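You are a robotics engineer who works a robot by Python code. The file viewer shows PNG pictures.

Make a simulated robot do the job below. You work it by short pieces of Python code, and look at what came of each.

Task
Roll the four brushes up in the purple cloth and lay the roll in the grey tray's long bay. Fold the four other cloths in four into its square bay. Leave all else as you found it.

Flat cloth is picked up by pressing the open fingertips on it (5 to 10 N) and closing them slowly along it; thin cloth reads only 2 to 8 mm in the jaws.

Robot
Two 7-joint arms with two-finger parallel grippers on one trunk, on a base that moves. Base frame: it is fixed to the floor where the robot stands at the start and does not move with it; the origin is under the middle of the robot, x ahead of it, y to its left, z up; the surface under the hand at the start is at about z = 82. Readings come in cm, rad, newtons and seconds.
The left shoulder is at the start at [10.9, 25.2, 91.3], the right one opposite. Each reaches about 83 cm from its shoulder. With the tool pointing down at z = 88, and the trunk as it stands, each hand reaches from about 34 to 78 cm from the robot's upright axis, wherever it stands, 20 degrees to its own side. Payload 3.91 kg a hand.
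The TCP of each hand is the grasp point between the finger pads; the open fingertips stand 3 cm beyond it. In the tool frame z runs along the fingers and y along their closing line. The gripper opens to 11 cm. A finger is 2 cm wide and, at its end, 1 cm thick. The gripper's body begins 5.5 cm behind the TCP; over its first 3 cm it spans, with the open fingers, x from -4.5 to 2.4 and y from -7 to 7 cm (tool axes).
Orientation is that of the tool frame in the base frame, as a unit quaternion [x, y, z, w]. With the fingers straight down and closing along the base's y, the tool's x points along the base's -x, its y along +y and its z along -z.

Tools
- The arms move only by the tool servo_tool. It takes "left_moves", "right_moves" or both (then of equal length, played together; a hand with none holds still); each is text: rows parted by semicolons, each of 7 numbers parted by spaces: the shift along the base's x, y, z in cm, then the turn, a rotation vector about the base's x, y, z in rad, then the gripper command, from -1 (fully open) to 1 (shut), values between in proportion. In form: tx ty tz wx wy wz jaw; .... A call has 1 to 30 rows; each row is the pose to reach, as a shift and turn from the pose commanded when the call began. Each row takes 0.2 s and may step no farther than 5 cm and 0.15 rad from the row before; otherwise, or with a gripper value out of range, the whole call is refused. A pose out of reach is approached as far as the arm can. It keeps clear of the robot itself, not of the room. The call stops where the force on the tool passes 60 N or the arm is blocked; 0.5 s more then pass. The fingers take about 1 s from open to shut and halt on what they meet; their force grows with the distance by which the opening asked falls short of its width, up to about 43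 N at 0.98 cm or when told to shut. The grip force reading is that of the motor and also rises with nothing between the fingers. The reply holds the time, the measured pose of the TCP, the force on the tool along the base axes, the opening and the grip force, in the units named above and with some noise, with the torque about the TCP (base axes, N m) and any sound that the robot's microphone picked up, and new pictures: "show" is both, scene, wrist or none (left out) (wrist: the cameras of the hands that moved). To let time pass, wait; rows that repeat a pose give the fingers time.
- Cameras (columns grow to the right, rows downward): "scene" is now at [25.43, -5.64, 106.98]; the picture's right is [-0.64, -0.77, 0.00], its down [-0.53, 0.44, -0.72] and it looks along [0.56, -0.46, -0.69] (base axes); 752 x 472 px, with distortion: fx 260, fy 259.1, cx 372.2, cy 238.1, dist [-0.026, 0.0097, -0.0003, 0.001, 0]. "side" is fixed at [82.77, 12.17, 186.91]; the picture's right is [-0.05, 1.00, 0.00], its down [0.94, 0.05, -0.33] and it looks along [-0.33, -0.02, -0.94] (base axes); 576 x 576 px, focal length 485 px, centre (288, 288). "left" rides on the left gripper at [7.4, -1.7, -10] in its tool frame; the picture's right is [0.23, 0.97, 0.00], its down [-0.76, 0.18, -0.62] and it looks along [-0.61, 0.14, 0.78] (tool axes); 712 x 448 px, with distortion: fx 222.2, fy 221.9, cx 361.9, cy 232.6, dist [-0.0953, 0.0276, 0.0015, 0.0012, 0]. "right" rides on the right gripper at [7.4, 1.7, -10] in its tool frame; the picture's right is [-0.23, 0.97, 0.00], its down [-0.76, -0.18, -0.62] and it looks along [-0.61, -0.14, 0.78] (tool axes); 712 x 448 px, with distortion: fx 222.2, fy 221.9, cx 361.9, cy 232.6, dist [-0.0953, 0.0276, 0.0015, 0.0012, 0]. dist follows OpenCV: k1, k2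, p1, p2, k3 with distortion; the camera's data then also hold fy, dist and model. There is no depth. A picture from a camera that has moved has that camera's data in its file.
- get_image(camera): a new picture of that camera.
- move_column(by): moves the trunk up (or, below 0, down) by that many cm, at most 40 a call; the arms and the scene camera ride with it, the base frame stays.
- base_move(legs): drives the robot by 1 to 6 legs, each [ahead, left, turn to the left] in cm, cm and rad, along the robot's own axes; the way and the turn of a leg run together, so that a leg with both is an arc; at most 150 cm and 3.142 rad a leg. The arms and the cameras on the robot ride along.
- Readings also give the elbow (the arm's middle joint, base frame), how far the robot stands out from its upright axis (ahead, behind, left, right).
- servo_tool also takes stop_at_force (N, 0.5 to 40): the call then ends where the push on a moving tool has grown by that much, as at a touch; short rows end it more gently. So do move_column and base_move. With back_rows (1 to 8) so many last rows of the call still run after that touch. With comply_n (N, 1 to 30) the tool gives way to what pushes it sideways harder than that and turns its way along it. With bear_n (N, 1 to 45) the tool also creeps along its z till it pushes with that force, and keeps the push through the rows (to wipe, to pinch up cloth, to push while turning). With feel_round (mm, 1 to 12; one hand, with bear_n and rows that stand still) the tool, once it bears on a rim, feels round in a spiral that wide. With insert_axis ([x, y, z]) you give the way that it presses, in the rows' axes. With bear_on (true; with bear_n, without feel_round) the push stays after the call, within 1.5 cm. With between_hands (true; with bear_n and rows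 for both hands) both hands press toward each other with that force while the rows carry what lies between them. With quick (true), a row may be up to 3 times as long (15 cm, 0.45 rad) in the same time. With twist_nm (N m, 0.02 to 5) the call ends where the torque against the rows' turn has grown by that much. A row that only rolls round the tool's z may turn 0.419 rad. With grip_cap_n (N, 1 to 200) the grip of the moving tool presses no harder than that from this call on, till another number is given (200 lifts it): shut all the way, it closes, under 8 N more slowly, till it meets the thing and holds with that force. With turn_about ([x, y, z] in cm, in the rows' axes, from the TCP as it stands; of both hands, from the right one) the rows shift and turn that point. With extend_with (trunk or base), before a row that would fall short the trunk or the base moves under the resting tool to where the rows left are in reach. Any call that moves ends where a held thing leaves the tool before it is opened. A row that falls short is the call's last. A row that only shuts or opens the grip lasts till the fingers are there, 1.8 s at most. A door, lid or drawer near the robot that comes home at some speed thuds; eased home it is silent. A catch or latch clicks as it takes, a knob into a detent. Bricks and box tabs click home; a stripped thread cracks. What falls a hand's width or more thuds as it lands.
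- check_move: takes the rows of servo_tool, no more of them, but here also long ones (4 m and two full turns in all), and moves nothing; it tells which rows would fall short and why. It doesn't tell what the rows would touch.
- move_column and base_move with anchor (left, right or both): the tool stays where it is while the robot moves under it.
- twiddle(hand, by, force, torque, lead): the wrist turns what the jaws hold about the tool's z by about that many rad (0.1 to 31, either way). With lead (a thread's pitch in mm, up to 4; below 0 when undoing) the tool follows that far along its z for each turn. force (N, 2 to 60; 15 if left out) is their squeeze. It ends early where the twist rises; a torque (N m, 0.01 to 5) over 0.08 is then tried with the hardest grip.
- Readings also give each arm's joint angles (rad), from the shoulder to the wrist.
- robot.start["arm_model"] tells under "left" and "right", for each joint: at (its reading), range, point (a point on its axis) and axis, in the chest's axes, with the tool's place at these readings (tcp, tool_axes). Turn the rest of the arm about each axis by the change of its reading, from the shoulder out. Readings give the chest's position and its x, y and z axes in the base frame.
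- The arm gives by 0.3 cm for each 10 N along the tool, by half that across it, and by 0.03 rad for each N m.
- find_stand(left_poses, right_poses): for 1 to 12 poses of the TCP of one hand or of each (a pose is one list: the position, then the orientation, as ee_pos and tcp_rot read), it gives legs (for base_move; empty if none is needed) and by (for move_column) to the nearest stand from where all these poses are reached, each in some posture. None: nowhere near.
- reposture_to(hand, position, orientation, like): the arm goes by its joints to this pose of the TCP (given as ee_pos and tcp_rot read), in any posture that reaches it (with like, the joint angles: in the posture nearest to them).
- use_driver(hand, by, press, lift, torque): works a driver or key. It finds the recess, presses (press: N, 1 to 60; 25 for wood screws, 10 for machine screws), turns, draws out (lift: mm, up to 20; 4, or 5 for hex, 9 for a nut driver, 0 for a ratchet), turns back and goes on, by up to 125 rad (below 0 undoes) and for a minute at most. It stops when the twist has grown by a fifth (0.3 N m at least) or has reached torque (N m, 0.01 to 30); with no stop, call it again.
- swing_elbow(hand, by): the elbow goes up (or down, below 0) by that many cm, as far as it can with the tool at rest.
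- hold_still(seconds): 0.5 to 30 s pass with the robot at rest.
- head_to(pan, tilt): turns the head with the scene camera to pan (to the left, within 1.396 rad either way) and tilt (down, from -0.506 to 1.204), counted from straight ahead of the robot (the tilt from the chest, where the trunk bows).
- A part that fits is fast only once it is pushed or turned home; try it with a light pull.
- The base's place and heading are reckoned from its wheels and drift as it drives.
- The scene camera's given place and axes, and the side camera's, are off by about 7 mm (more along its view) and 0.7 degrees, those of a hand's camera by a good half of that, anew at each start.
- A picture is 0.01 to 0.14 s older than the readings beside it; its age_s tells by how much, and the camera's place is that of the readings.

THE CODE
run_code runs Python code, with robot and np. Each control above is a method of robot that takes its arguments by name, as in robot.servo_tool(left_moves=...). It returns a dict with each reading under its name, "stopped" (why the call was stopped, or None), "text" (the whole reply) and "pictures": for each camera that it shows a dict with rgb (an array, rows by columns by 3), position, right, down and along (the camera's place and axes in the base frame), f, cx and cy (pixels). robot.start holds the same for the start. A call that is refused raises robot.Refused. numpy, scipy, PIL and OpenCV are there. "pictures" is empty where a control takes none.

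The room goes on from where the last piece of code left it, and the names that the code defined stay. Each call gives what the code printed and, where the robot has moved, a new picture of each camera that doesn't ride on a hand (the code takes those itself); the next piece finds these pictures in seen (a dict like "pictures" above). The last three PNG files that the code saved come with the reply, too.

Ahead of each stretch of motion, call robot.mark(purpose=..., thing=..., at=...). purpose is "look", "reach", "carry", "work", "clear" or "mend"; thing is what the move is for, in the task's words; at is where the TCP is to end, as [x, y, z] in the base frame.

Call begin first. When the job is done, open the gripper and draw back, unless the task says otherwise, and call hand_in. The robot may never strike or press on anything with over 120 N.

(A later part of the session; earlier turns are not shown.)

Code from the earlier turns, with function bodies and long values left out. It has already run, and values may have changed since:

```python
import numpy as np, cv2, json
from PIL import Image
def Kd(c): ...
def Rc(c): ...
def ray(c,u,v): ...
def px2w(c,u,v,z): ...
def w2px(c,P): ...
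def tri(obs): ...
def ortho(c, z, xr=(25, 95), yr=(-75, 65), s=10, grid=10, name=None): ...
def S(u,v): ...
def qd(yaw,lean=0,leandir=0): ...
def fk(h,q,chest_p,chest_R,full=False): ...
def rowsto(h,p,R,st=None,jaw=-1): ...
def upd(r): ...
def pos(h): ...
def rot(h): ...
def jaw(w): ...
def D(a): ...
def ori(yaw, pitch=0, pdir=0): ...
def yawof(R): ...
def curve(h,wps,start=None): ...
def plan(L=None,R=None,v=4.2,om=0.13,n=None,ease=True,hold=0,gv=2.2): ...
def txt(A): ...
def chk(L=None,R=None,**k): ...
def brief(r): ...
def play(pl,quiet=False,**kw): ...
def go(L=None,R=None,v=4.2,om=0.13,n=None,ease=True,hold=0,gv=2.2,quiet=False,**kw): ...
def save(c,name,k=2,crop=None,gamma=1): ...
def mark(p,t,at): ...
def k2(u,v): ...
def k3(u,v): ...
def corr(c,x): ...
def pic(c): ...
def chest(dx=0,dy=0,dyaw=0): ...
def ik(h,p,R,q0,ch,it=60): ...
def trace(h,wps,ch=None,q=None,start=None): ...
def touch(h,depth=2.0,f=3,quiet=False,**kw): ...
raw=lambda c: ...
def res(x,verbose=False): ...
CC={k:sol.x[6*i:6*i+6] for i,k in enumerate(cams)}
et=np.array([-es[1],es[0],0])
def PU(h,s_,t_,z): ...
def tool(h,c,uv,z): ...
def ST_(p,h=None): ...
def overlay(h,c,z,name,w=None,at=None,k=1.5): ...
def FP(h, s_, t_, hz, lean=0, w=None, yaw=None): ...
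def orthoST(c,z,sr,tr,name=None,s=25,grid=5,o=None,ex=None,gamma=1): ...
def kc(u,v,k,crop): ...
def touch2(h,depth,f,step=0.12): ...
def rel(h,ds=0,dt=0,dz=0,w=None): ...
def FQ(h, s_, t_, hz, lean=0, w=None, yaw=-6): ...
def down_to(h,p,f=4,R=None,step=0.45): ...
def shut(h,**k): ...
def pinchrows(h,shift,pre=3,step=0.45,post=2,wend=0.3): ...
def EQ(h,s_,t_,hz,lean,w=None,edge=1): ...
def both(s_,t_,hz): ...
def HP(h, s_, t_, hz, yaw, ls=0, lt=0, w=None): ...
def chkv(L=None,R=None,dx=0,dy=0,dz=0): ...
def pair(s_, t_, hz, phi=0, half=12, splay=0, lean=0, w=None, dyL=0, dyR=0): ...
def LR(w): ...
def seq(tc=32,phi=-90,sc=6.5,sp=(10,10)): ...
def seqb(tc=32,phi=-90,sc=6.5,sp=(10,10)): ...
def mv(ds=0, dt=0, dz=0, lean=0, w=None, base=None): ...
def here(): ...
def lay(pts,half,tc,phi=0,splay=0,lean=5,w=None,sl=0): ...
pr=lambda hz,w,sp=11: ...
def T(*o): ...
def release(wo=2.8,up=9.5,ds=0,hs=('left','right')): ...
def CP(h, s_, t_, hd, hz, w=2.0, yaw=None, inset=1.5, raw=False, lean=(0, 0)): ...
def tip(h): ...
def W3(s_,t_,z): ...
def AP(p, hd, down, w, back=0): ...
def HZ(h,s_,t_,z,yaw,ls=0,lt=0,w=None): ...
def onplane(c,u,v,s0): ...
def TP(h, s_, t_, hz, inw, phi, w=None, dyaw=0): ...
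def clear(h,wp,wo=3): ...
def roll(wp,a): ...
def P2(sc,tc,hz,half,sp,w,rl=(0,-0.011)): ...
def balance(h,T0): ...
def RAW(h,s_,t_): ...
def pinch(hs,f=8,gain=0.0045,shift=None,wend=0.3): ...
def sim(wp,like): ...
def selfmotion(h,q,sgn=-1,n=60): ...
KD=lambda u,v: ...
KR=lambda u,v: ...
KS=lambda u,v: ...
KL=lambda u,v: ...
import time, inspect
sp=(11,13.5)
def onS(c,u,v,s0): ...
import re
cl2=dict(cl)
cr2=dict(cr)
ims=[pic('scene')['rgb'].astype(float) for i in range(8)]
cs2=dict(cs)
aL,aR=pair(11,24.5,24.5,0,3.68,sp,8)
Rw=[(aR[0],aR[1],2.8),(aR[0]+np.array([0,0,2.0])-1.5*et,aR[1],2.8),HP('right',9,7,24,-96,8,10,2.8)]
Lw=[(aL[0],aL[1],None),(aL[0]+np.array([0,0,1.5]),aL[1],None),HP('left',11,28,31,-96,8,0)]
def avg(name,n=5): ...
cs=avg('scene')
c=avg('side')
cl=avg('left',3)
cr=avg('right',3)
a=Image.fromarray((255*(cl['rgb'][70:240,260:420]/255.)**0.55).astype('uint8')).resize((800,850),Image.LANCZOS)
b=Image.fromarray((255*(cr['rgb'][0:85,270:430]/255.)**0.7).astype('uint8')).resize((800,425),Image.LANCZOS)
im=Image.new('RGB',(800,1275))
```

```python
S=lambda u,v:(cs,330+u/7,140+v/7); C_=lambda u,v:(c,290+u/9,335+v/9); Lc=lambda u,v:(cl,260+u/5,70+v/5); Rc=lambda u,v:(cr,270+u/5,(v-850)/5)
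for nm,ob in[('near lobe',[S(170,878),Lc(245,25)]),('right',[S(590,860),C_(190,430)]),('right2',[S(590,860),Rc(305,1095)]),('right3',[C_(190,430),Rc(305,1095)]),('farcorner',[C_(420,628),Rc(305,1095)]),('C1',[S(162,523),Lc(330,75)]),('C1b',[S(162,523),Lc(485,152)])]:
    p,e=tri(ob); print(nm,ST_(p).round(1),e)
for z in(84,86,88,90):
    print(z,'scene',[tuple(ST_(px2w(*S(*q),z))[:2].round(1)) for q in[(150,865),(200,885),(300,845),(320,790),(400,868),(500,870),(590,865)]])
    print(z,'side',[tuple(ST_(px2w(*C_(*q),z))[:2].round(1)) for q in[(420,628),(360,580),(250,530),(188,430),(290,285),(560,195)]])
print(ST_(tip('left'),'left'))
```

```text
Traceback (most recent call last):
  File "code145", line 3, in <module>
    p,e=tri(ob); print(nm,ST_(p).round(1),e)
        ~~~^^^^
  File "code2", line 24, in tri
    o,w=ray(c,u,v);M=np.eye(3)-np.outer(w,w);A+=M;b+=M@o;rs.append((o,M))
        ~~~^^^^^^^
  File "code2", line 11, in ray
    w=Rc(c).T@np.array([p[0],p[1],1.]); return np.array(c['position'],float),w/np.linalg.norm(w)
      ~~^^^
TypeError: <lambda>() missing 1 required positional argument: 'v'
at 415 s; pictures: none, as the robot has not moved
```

```python
import linecache
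src=''.join(linecache.getlines('code2'))
def Rc(c): return np.array([c['right'],c['down'],c['along']],float)
print([l for l in src.split('\n') if re.search(r'\bS\b',l)])
oS=lambda u,v:(cs,330+u/7,140+v/7); oC=lambda u,v:(c,290+u/9,335+v/9); oL=lambda u,v:(cl,260+u/5,70+v/5); oR=lambda u,v:(cr,270+u/5,(v-850)/5)
for nm,ob in[('near lobe',[oS(170,878),oL(245,25)]),('right',[oS(590,860),oC(190,430)]),('right2',[oS(590,860),oR(305,1095)]),('right3',[oC(190,430),oR(305,1095)]),('farcorner',[oC(420,628),oR(305,1095)]),('C1',[oS(162,523),oL(330,75)]),('C1b',[oS(162,523),oL(485,152)])]:
    p,e=tri(ob); print(nm,ST_(p).round(1),e)
for z in(84,86,88,90):
    print(z,'scene',[ST_(px2w(*oS(*q),z))[:2].round(1).tolist() for q in[(150,865),(200,885),(300,845),(320,790),(400,868),(500,870),(590,865)]])
    print(z,'side',[ST_(px2w(*oC(*q),z))[:2].round(1).tolist() for q in[(420,628),(360,580),(250,530),(188,430),(290,285),(560,195)]])
print(ST_(tip('left'),'left'))
```

```text
['def S(u,v): return (sd,(u+.5)/3-.5,(v+.5)/3-.5)', "print('purple near right',tri([S(501,944),(sc,309,222),R2(798,433),L2(253,379)]))", "print('purple far right',tri([S(395,1366),(sc,255,149)]))", "print('brown near left',tri([S(338,970),(sc,361,187),R2(675,479),L2(62,376)]))", "print('brown far left',tri([S(252,1339),(sc,299,138),L2(235,593)]))", "print('green tip',tri([S(584,726),(sc,357,323),R2(831,189)]))", "print('blue corner',tri([S(467,776),(sc,392,261),R2(709,290)]))", "print('table left near',tri([S(1531,799),L2(1369,411)]))", "print('tray rim far right',tri([S(630,893),(sc,226,224),L2(333,440)]))", "print('tray rim near right',tri([S(668,667),(sc,280,372),R2(1030,106)]))"]
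near lobe [ 6.6 33.3 89.9] [0.41, 0.41]
right [11.1 19.9 87.1] [0.02, 0.02]
right2 [ 9.9 19.5 88.2] [0.61, 0.61]
right3 [10.1 20.2 82.3] [0.38, 0.38]
farcorner [11.  28.  52.7] [0.09, 0.09]
C1 [  8.6  33.5 102.3] [0.67, 0.67]
C1b [11.8 33.3 99.9] [0.17, 0.17]
84 scene [[11.8, 34.8], [11.1, 32.9], [13.2, 29.7], [15.8, 29.3], [12.6, 26.1], [12.9, 22.7], [13.4, 19.6]]
84 side [[14.3, 25.7], [13.5, 24.2], [12.7, 21.6], [10.7, 19.9], [7.0, 21.8], [3.9, 27.8]]
86 scene [[10.2, 34.4], [9.5, 32.6], [11.6, 29.5], [14.1, 29.1], [11.0, 26.1], [11.3, 22.8], [11.8, 19.8]]
86 side [[14.6, 25.6], [13.7, 24.1], [13.0, 21.5], [11.0, 19.8], [7.4, 21.7], [4.4, 27.6]]
88 scene [[8.6, 34.0], [8.0, 32.3], [10.0, 29.3], [12.4, 28.9], [9.4, 26.1], [9.7, 22.9], [10.2, 20.0]]
88 side [[14.8, 25.4], [14.0, 24.0], [13.2, 21.5], [11.3, 19.8], [7.7, 21.7], [4.8, 27.4]]
90 scene [[7.1, 33.6], [6.5, 32.0], [8.4, 29.1], [10.7, 28.8], [7.8, 26.0], [8.0, 23.0], [8.5, 20.3]]
90 side [[15.0, 25.3], [14.2, 23.9], [13.5, 21.4], [11.6, 19.8], [8.1, 21.6], [5.2, 27.3]]
[ 11.05  28.07 112.68]
at 415 s; pictures: none, as the robot has not moved
```

```python
L1=[HP('left',10.5,26,28.5,-38,6,0)]
L2=[HP('left',10.5,29,23.5,-38,6,0),HP('left',10.5,35,17.5,-40,5,0),HP('left',10.5,42,11,-48,3,0),HP('left',10.5,48,5,-60,0,0),HP('left',10.5,52,2,-70,0,0)]
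chk(L=L1+L2,v=3)
mark('mend','black cloth',L1[0][0])
go(L=L1,v=3,om=0.11)
time.sleep(0.6)
cs=avg('scene',3); c=avg('side',3); cl=avg('left',2); cr=avg('right',2)
save(cs,'s.png',7,(330,150,460,300),gamma=0.45)
save(c,'c.png',9,(285,325,395,420),gamma=0.6)
save(cr,'r.png',1.5,gamma=0.6)
```

```text
22 rows: every row is in reach
t=418.6 stopped=None
  L p=[ 68.11  22.1  113.09] yaw=-38.1 F=[ 0.1  0.  -0.2] w=0.27 g=23.5 q=[ 2.36  0.02 -1.71  1.11  1.88 -1.57  0.41] el=[ 49.  48. 129.]
  R p=[ 64.14   1.81 108.74] yaw=-95.4 F=[-0.7 -0.1  0.1] w=2.81 g=0.1 q=[ 1.85  0.83 -1.09  1.81 -1.6   1.75 -0.51] el=[ 43. -23. 115.]
  left joints allow a turn about the tool's z of: [3.316, -2.793]
at 419 s; pictures: scene, side, s.png, c.png, r.png
```

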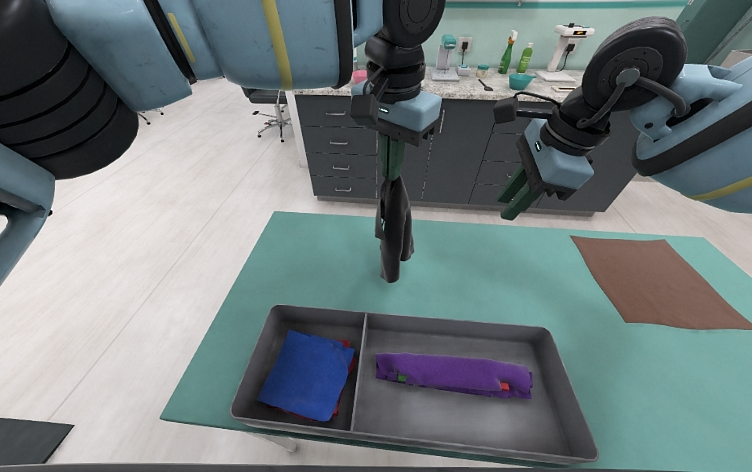

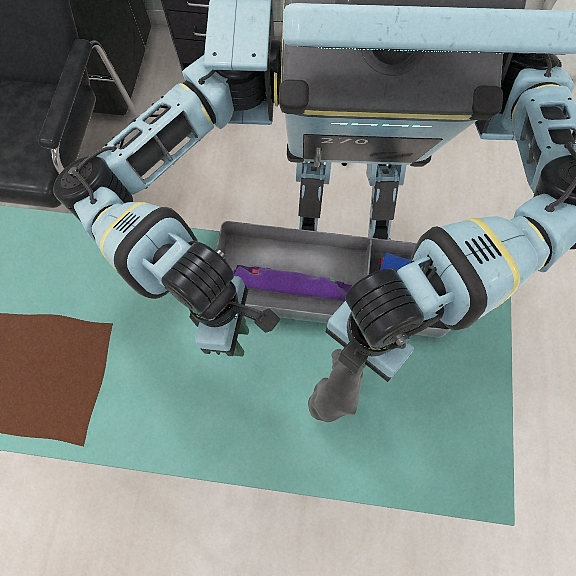

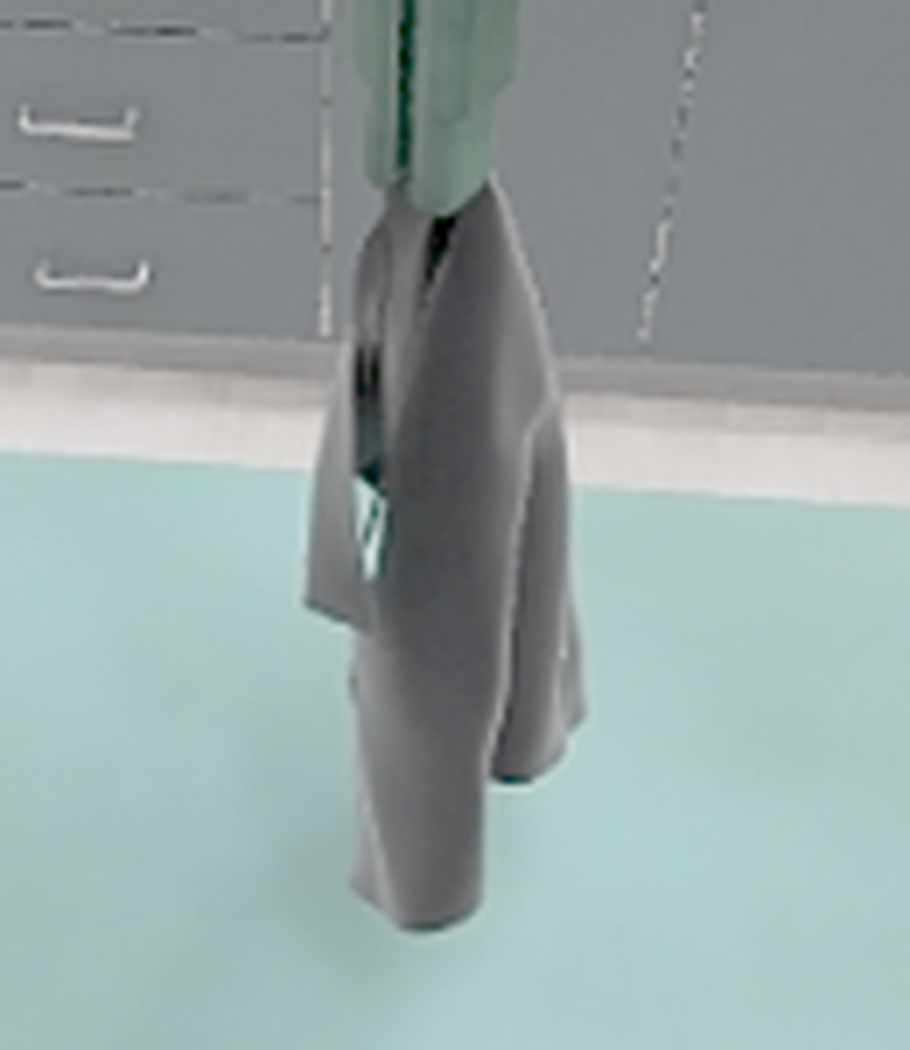

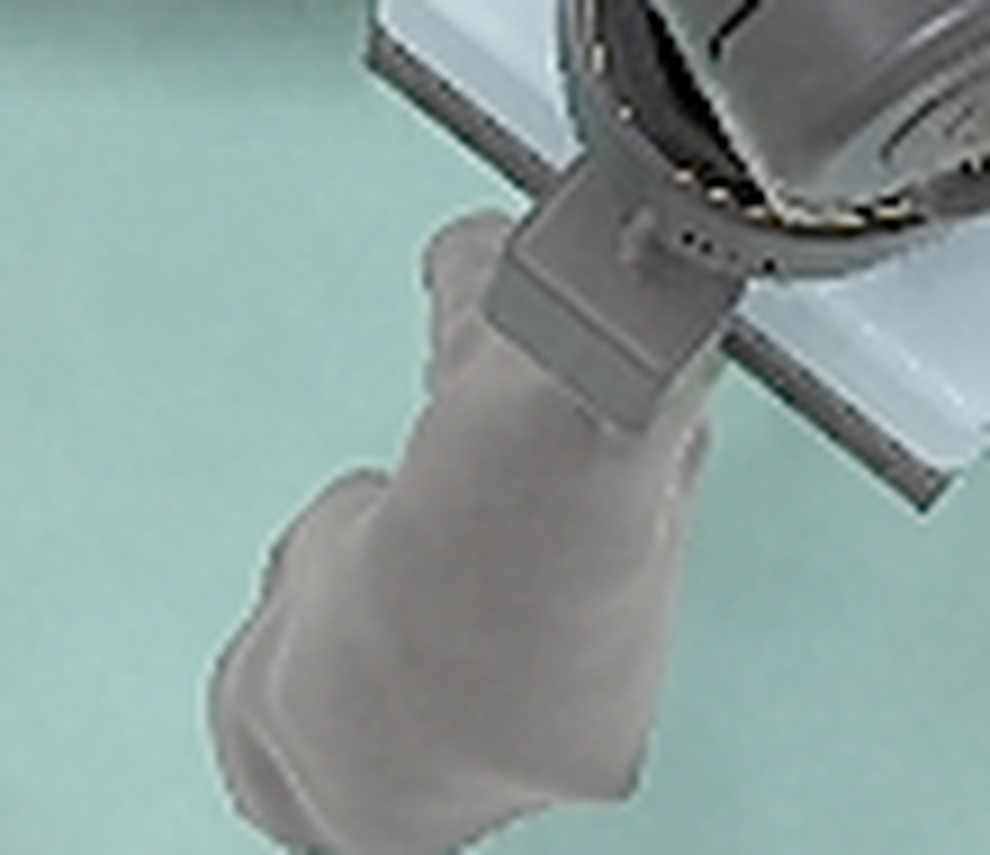

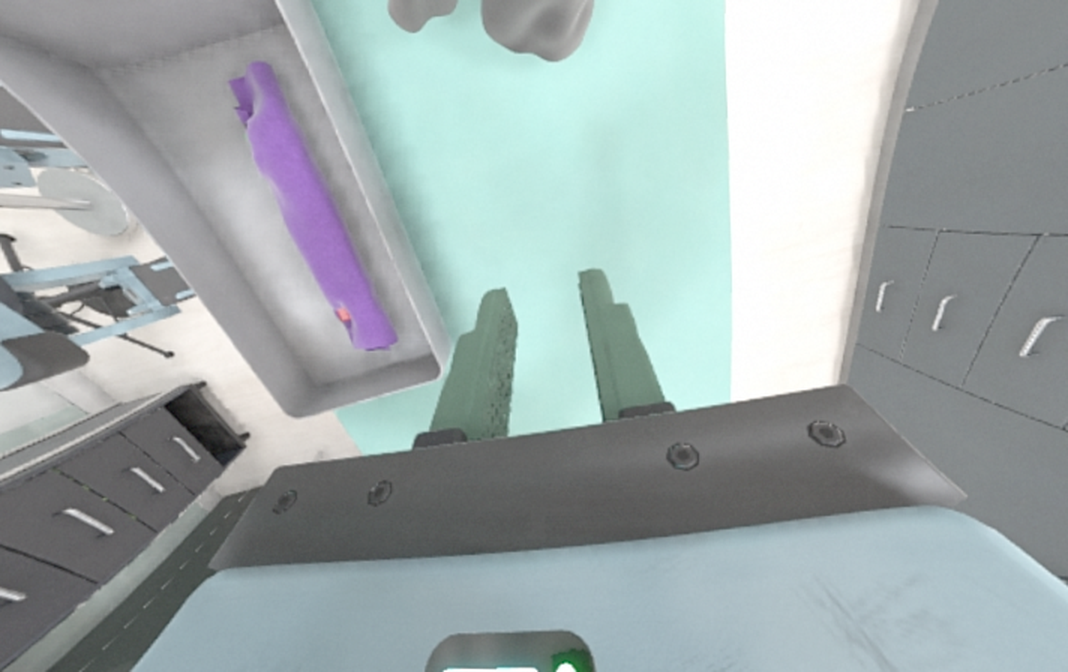

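```python
R2w=[HP('right',9.2,7.5,23,-96,7,10,2.8),HP('right',9.6,9.5,20,-96,5,10,2.8),HP('right',10,13,15.5,-96,3,10,2.8),HP('right',10.3,16.5,12,-96,1,10,2.8),HP('right',10.5,19,10,-96,0,10,2.8)]
chk(L=L2,R=R2w,v=2.4)
mark('mend','black cloth',L2[-1][0])
go(L=L2,R=R2w,v=2.4)
cs=avg('scene',3); c=avg('side',3); cl=avg('left',2); cr=avg('right',2)
orthoST(c,82,(-5,28),(15,58),'a.png',s=24,gamma=0.55)
orthoST(cs,82,(-5,28),(15,58),'b.png',s=24,gamma=0.5)
save(cr,'r.png',1.5,gamma=0.6)
```

```text
17 rows: every row is in reach
t=424.8 stopped=None
  L p=[71.19 47.9  86.64] yaw=-70.0 F=[0.2 0.5 0.4] w=0.27 g=23.0 q=[ 1.97  0.55 -1.91  1.31  1.66 -1.23 -0.49] el=[ 48.  65. 116.]
  R p=[67.3  13.65 94.72] yaw=-96.0 F=[-0.7  0.   0.4] w=2.81 g=0.1 q=[ 1.7   0.49 -1.26  1.54 -1.75  1.58 -0.47] el=[ 48. -13. 109.]
  left joints allow a turn about the tool's z of: [2.443, -3.491]
  right joints allow a turn about the tool's z of: [3.491, -2.443]
at 425 s; pictures: scene, side, a.png, b.png, r.png
```

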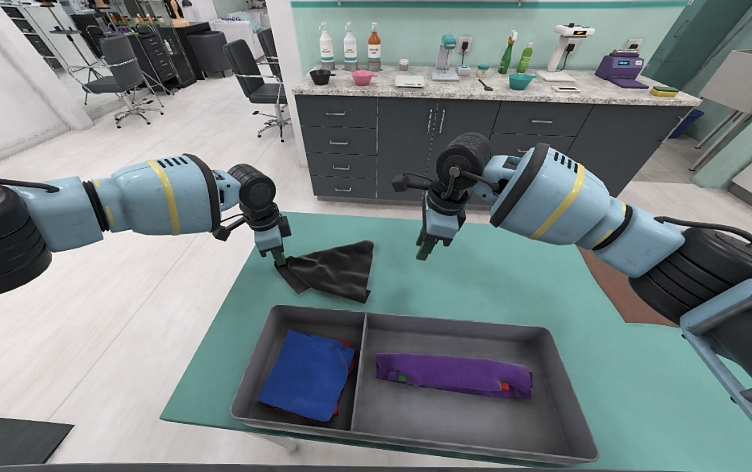

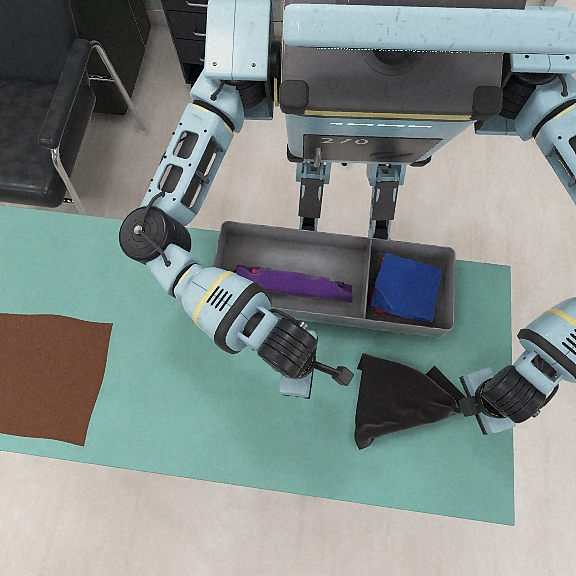

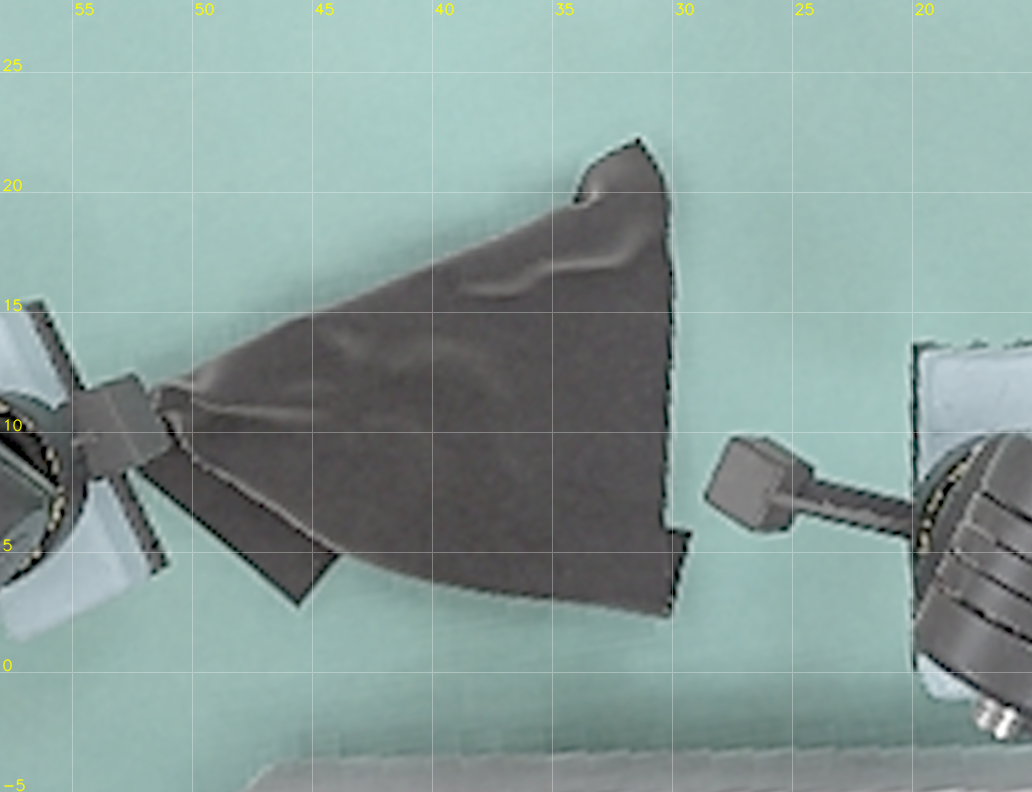

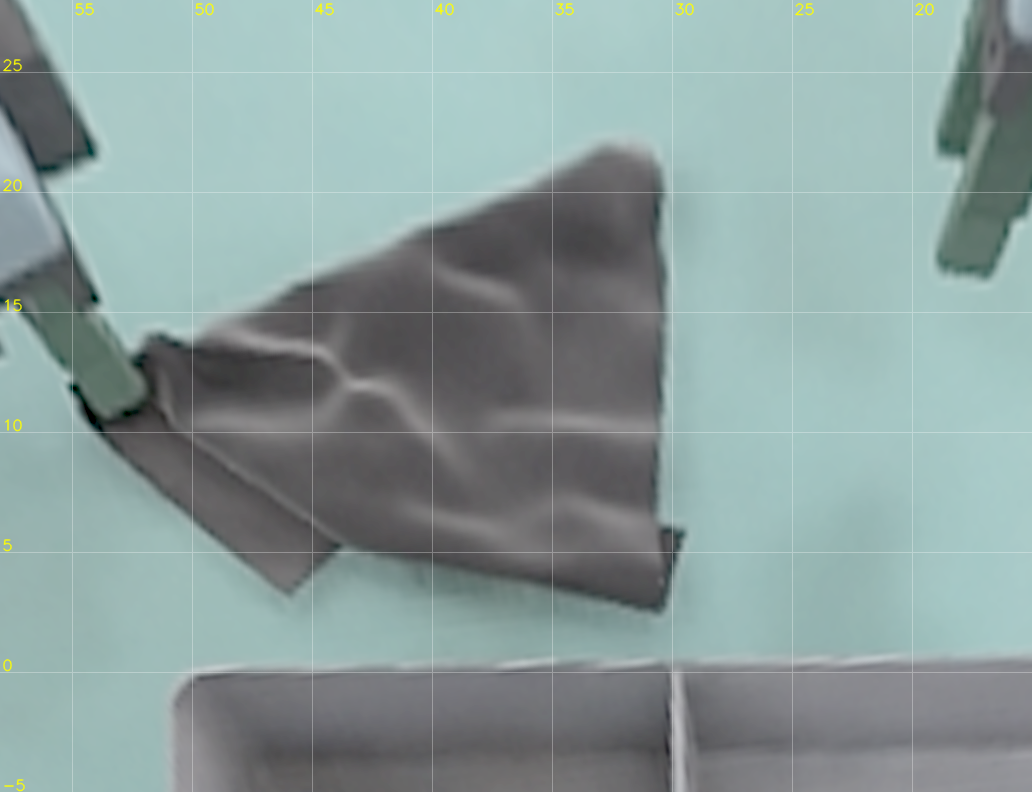

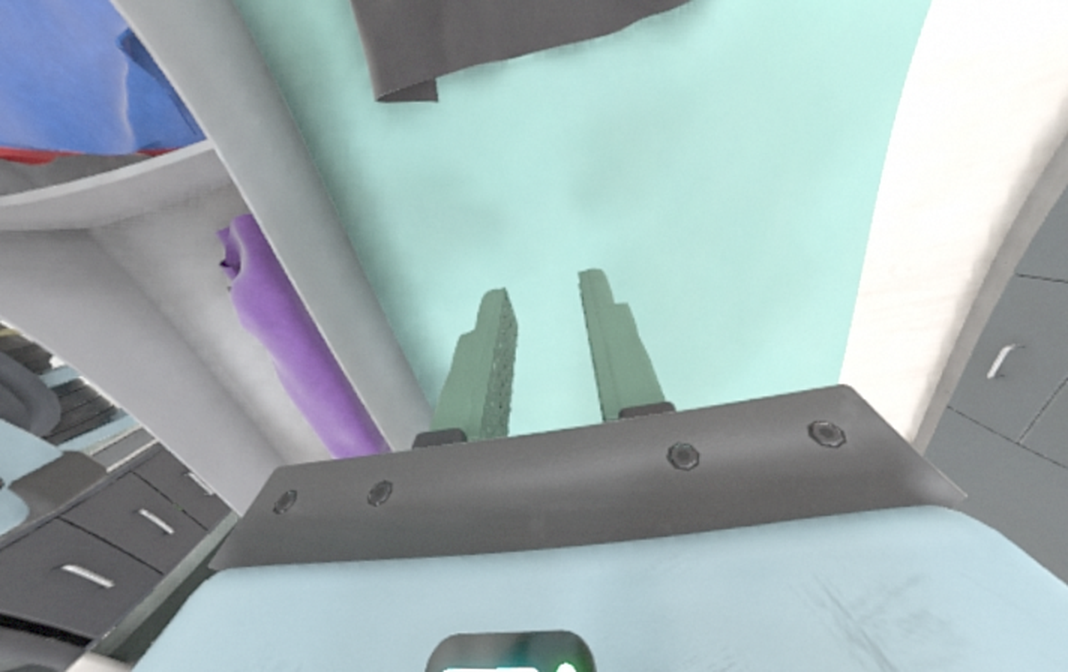

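```python
c0=corr(robot.start['pictures']['side'],CC['side'])
orthoST(c0,81.8,(-5,40),(20,65),'a.png',s=22,gamma=0.6)
orthoST(cr,82,(-2,26),(22,38),'b.png',s=40,gamma=0.6)
save(c,'c.png',10,(340,400,410,460),gamma=0.5)
```

```text
at 425 s; pictures: a.png, b.png, c.png
```

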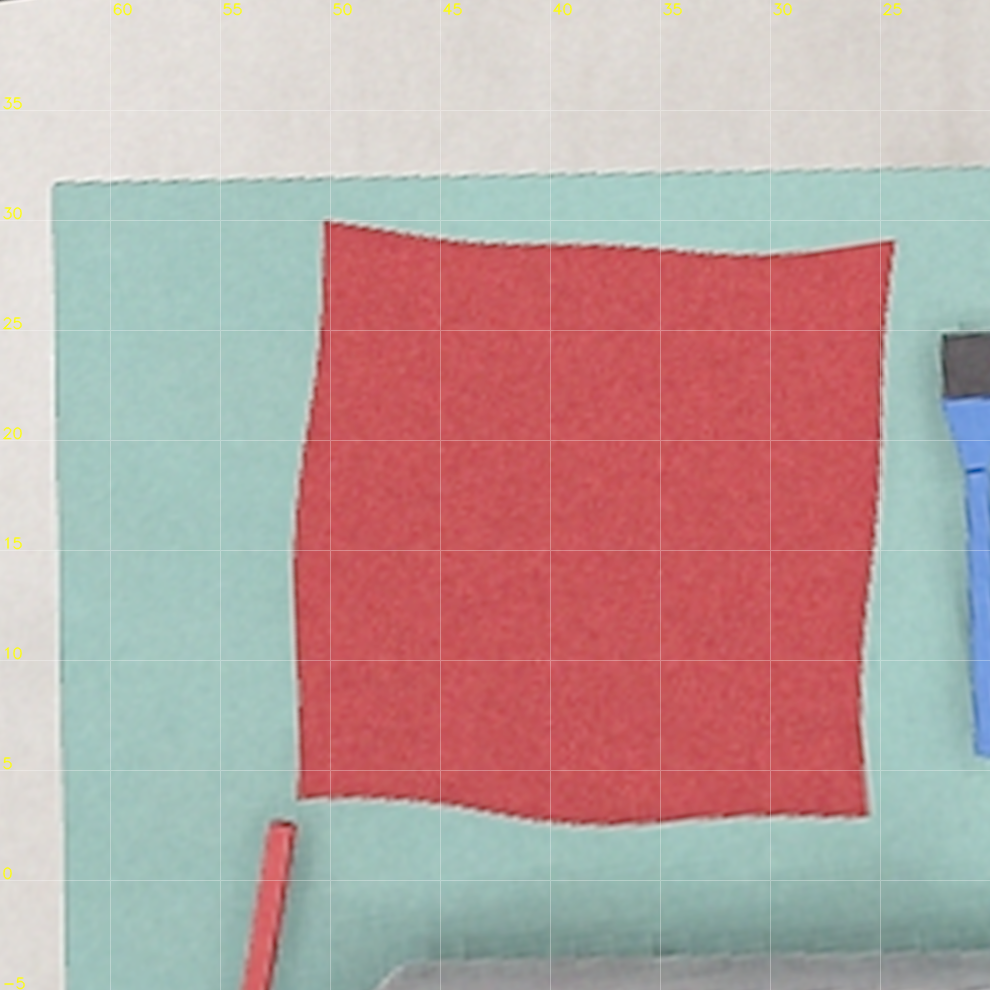

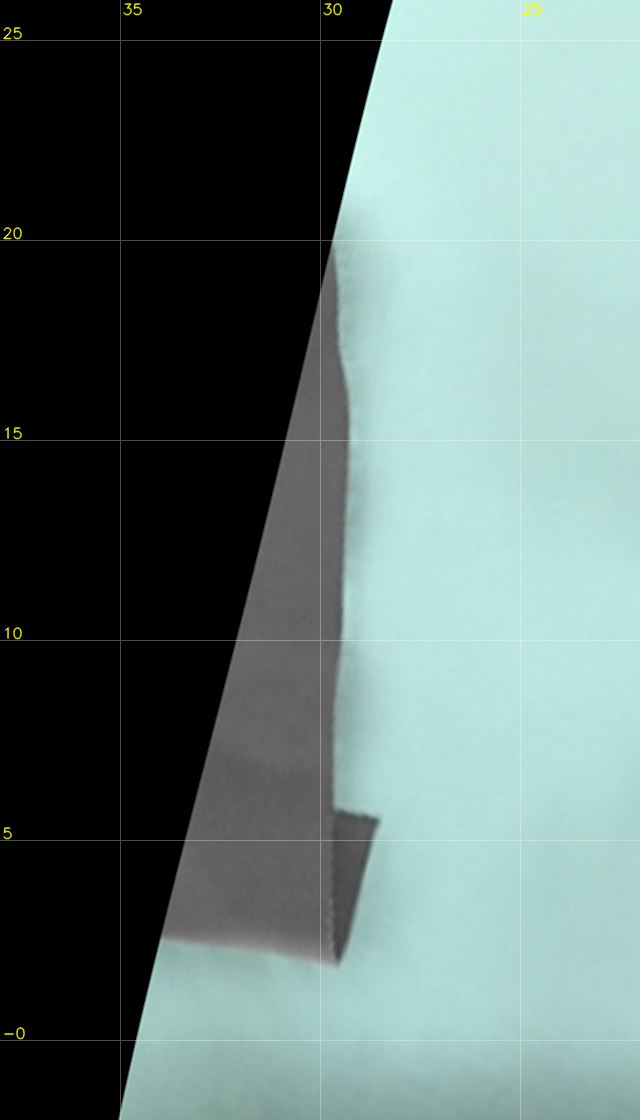

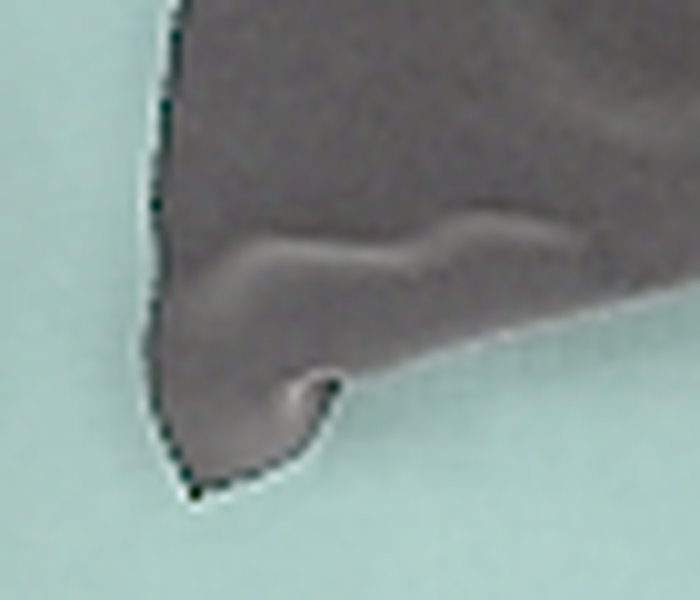

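```python
orthoST(c0,81.9,(-5,33),(-12,28),'a.png',s=24,gamma=0.6)
print(tri([(c,340+196/10,400+494/10),(cs,)+tuple(w2px(cs,W3(22.0,32,82))[0])]))
save(cs,'s.png',9,(275,230,390,310),gamma=0.45)
```

```text
(array([80.75, 25.81, 81.71]), [0.23, 0.23])
at 425 s; pictures: a.png, s.png
```

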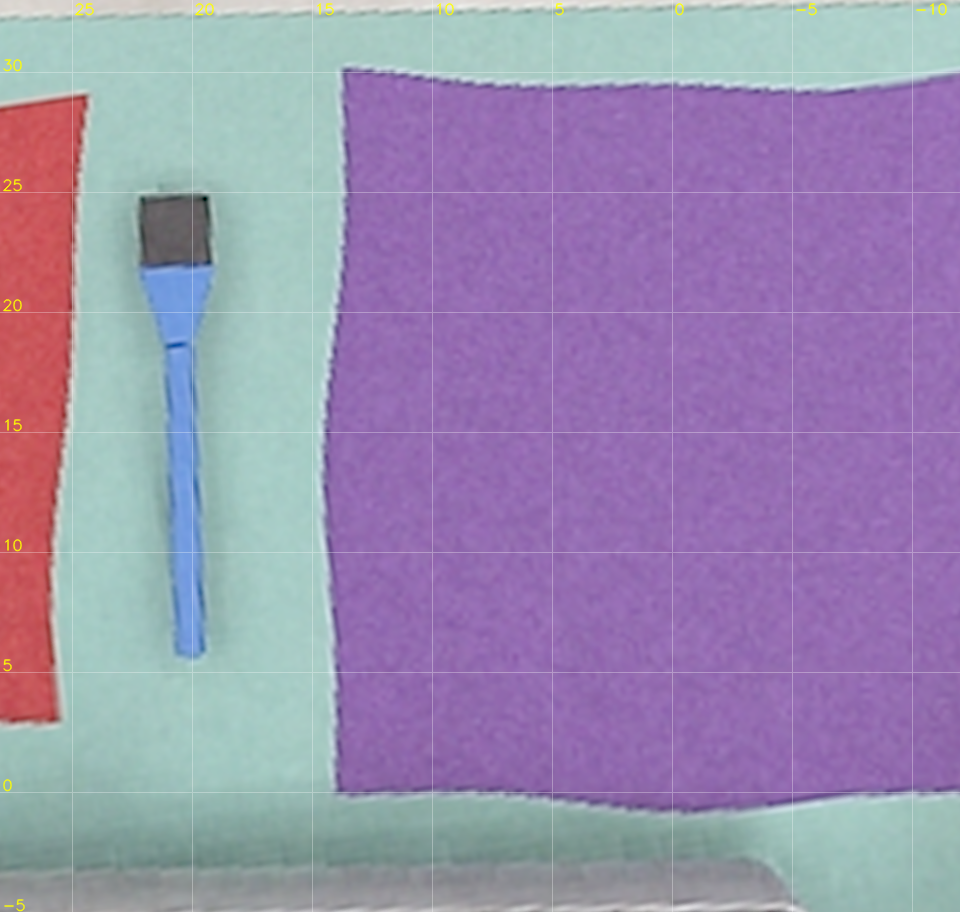

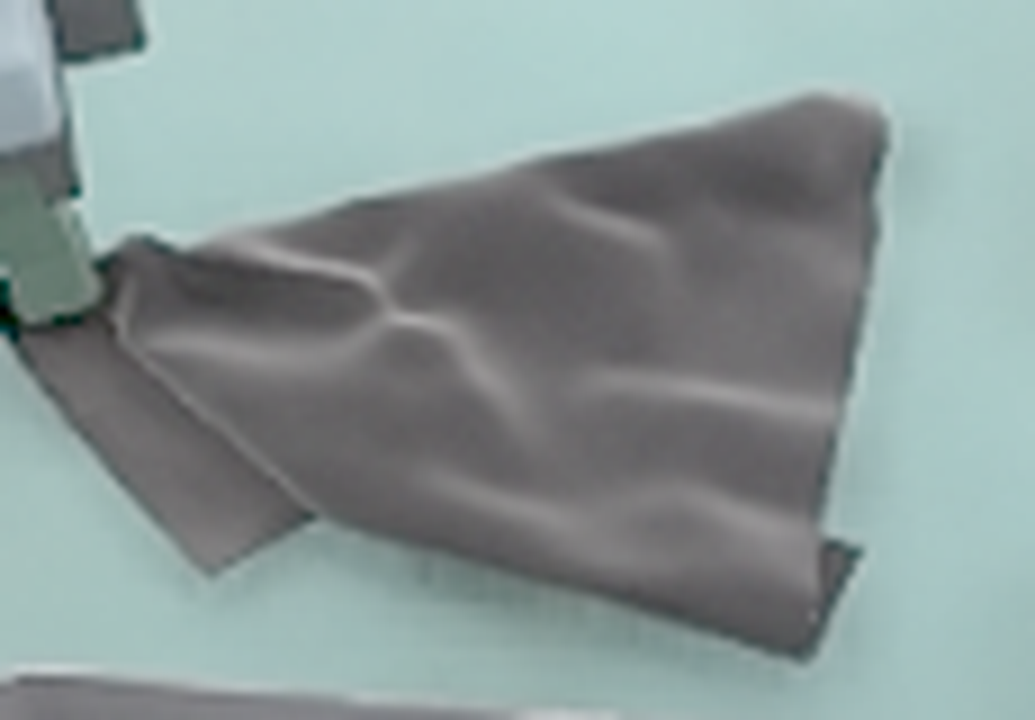

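```python
Rw=[HP('right',10.8,26,7,-96,0,4,2.8),HP('right',11,31.0,3,-96,0,0,2.8)]
chk(R=Rw+[HP('right',11,31.0,0,-96,0,0,2.8)])
mark('mend','black cloth',Rw[-1][0])
go(R=Rw,v=3.5)
cr=avg('right',3)
orthoST(cr,82,(-2,26),(22,40),'b.png',s=40,gamma=0.6)
save(cr,'r.png',1.5,gamma=0.6)
print(ST_(tip('right')))
```

```text
6 rows: every row is in reach
t=426.6 stopped=None
  L p=[71.2  47.9  86.63] yaw=-70.0 F=[0.1 0.5 0.1] w=0.27 g=23.5 q=[ 1.96  0.55 -1.91  1.3   1.66 -1.23 -0.49] el=[ 48.  65. 116.]
  R p=[69.12 25.88 87.87] yaw=-95.9 F=[-0.2 -0.2  0.6] w=2.81 g=0.1 q=[ 1.7   0.04 -1.42  1.07 -1.88  1.55 -0.46] el=[ 50.   1. 108.]
  right joints allow a turn about the tool's z of: [3.84, -2.443]
[10.68 30.66 84.87]
at 427 s; pictures: scene, side, b.png, r.png
```

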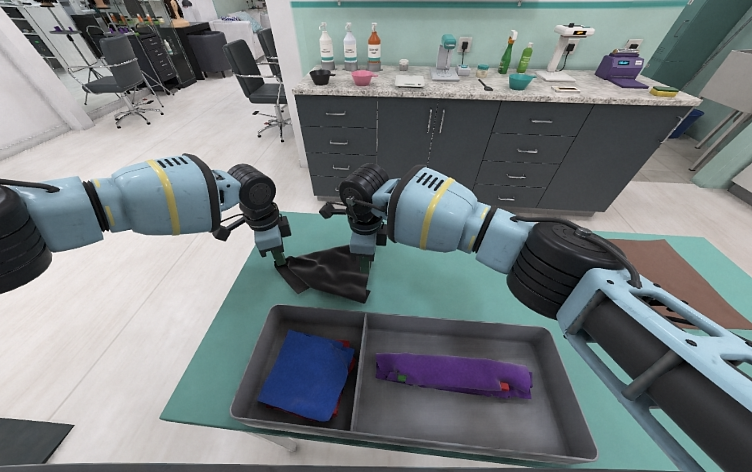

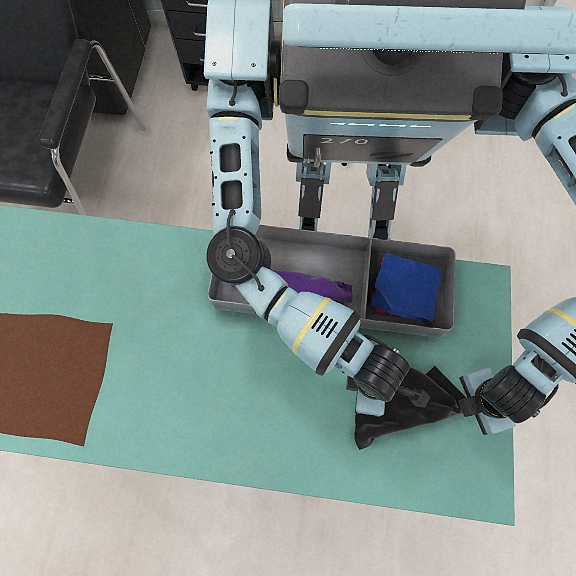

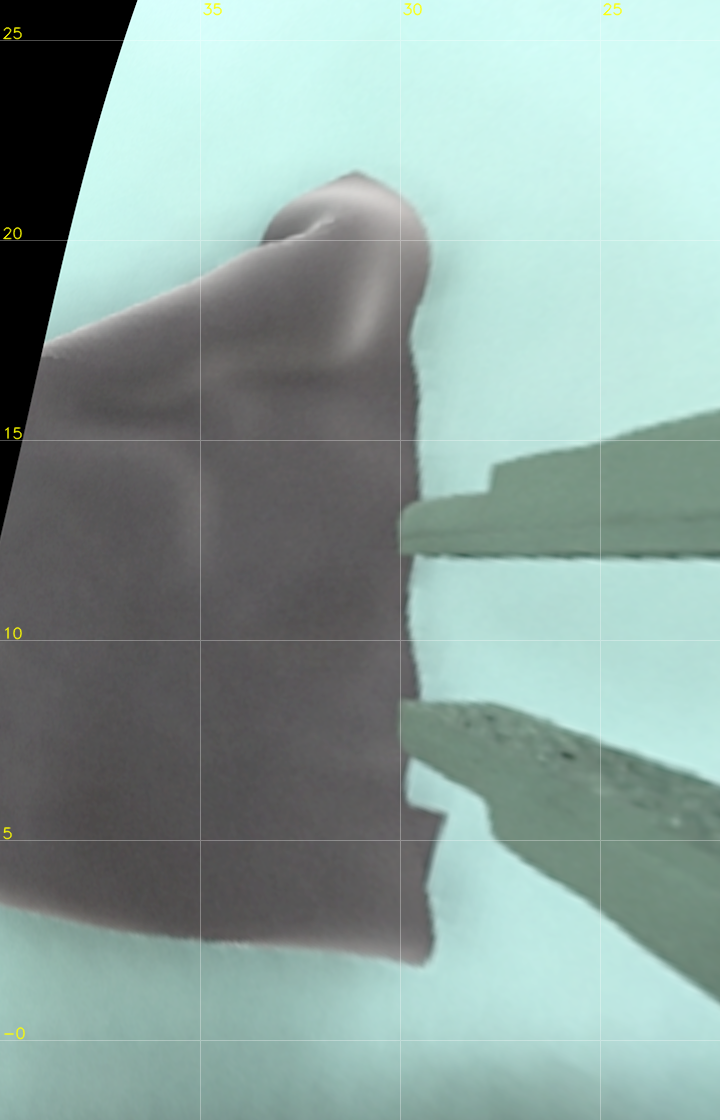

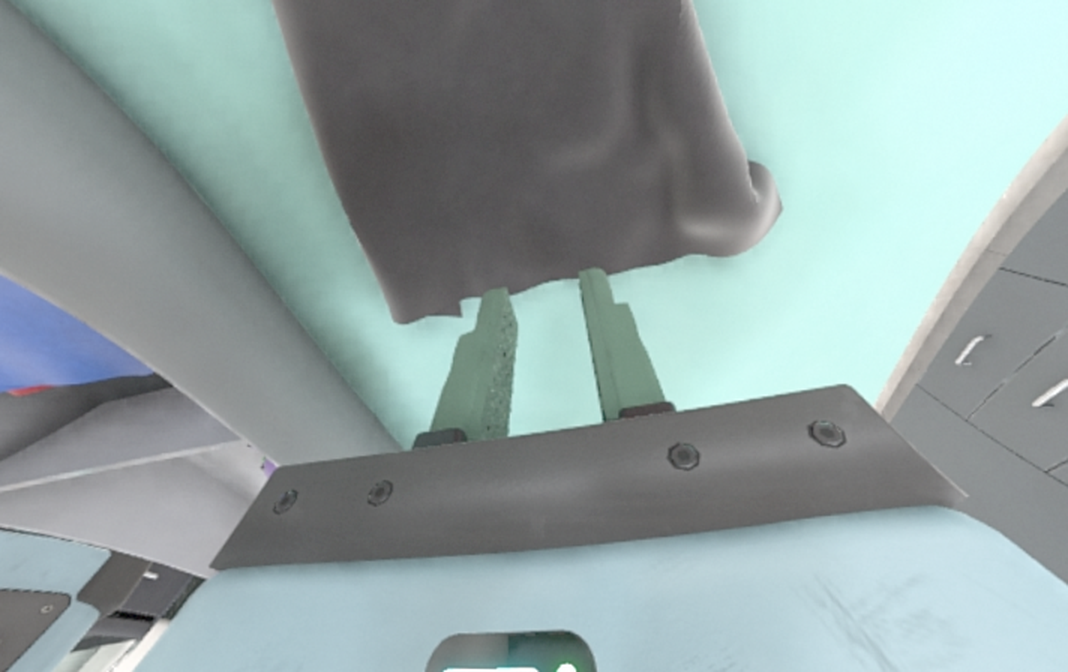

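```python
s_,t_=RAW('right',10.55,31.15)
mark('mend','black cloth',HP('right',s_,t_,0,-96)[0])
go(R=[HP('right',s_,t_,0.7,-96,0,0,2.8)],v=2,quiet=True)
pinch(['right'])
cr=pic('right'); save(cr,'r.png',1.5,gamma=0.6)
```

```text
right F [-0.6, -0.7, 7.4] load centre -1.6 roll -0.0095
t=430.9 stopped=None
  L p=[71.2  47.91 86.66] yaw=-70.0 F=[0.  0.3 0. ] w=0.27 g=23.0 q=[ 1.96  0.55 -1.91  1.3   1.66 -1.23 -0.49] el=[ 48.  65. 116.]
  R p=[69.03 26.44 84.81] yaw=-95.8 F=[-0.4  1.   8.4] w=0.19 g=26.3 q=[ 1.66  0.01 -1.44  1.   -1.9   1.5  -0.49] el=[ 50.   3. 107.]
  left_mean force: [0.05, 0.45, 0.0]
  right_mean force: [-0.5, -0.15, 7.85]
  right joints allow a turn about the tool's z of: [3.84, -2.443]
at 431 s; pictures: scene, side, r.png
```

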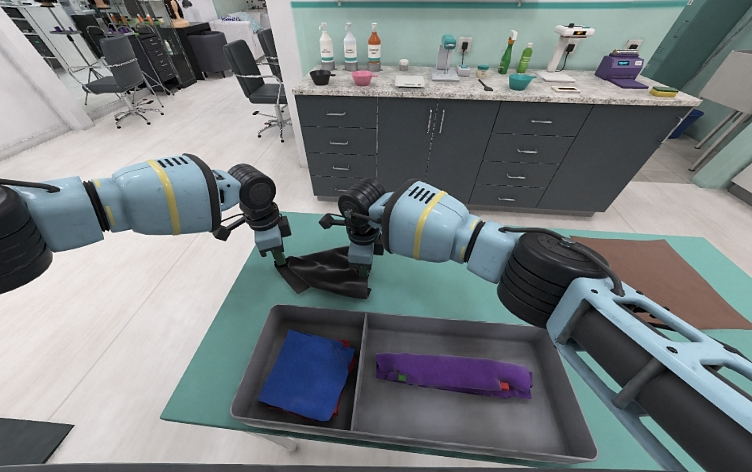

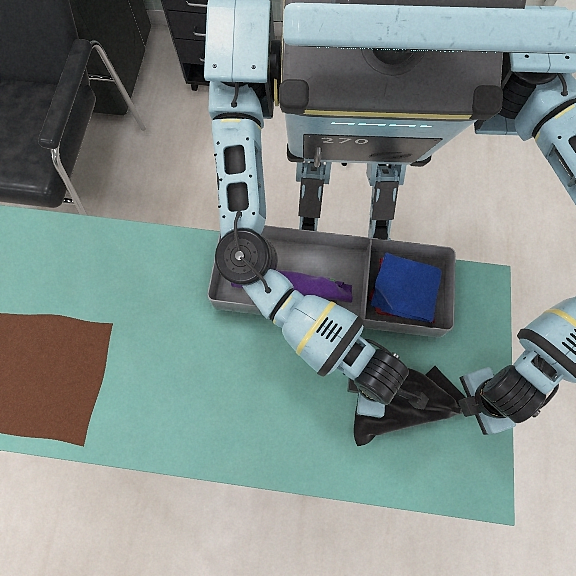

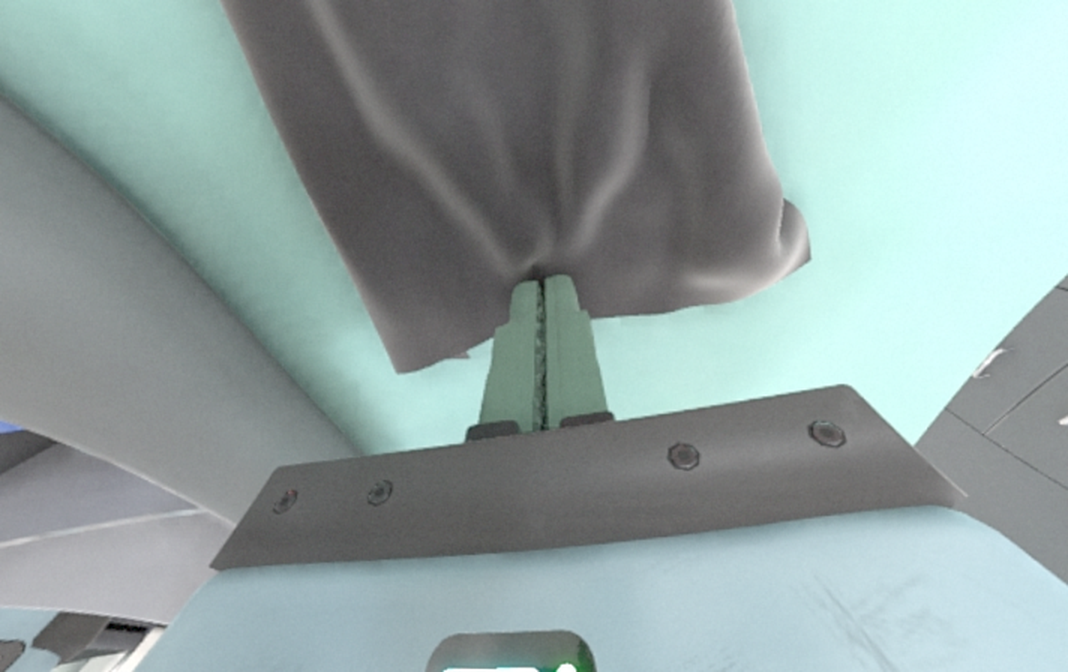

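```python
tc=38.3
Lw=[HP('left',10.8,51.8,5,-76,0,0),HP('left',12.5,50.5,11.5,-88,2,0),pair(15,tc,15,0,11.25,0,5)[0]]
Rw=[HP('right',11.1,30.8,4,-96,0,0),HP('right',12.6,28.8,11.5,-96,2,0),pair(15,tc,15,0,11.25,0,5)[1]]
chk(L=Lw,R=Rw,v=3)
mark('work','black cloth',Lw[-1][0])
go(L=Lw,R=Rw,v=3)
cs=avg('scene',3); c=pic('side'); cl=pic('left'); cr=pic('right')
save(cs,'s.png',6,(270,190,430,310),gamma=0.45)
save(cr,'r.png',1.5,gamma=0.6);save(cl,'l.png',1.5,gamma=0.6)
```

```text
7 rows: every row is in reach
t=432.8 stopped=None
  L p=[75.16 45.   99.64] yaw=-96.0 F=[-0.1 -0.1  0. ] w=0.27 g=23.2 q=[ 2.14  0.48 -1.81  1.23  1.7  -1.4  -0.95] el=[ 48.  63. 121.]
  R p=[72.43 21.63 99.51] yaw=-95.9 F=[-0.4  0.6 -0.1] w=0.19 g=26.8 q=[ 1.88  0.14 -1.35  1.15 -1.83  1.68 -0.49] el=[ 51.  -2. 114.]
  left joints allow a turn about the tool's z of: [1.92, -4.014]
  right joints allow a turn about the tool's z of: [3.665, -2.443]
at 433 s; pictures: scene, side, s.png, r.png, l.png
```

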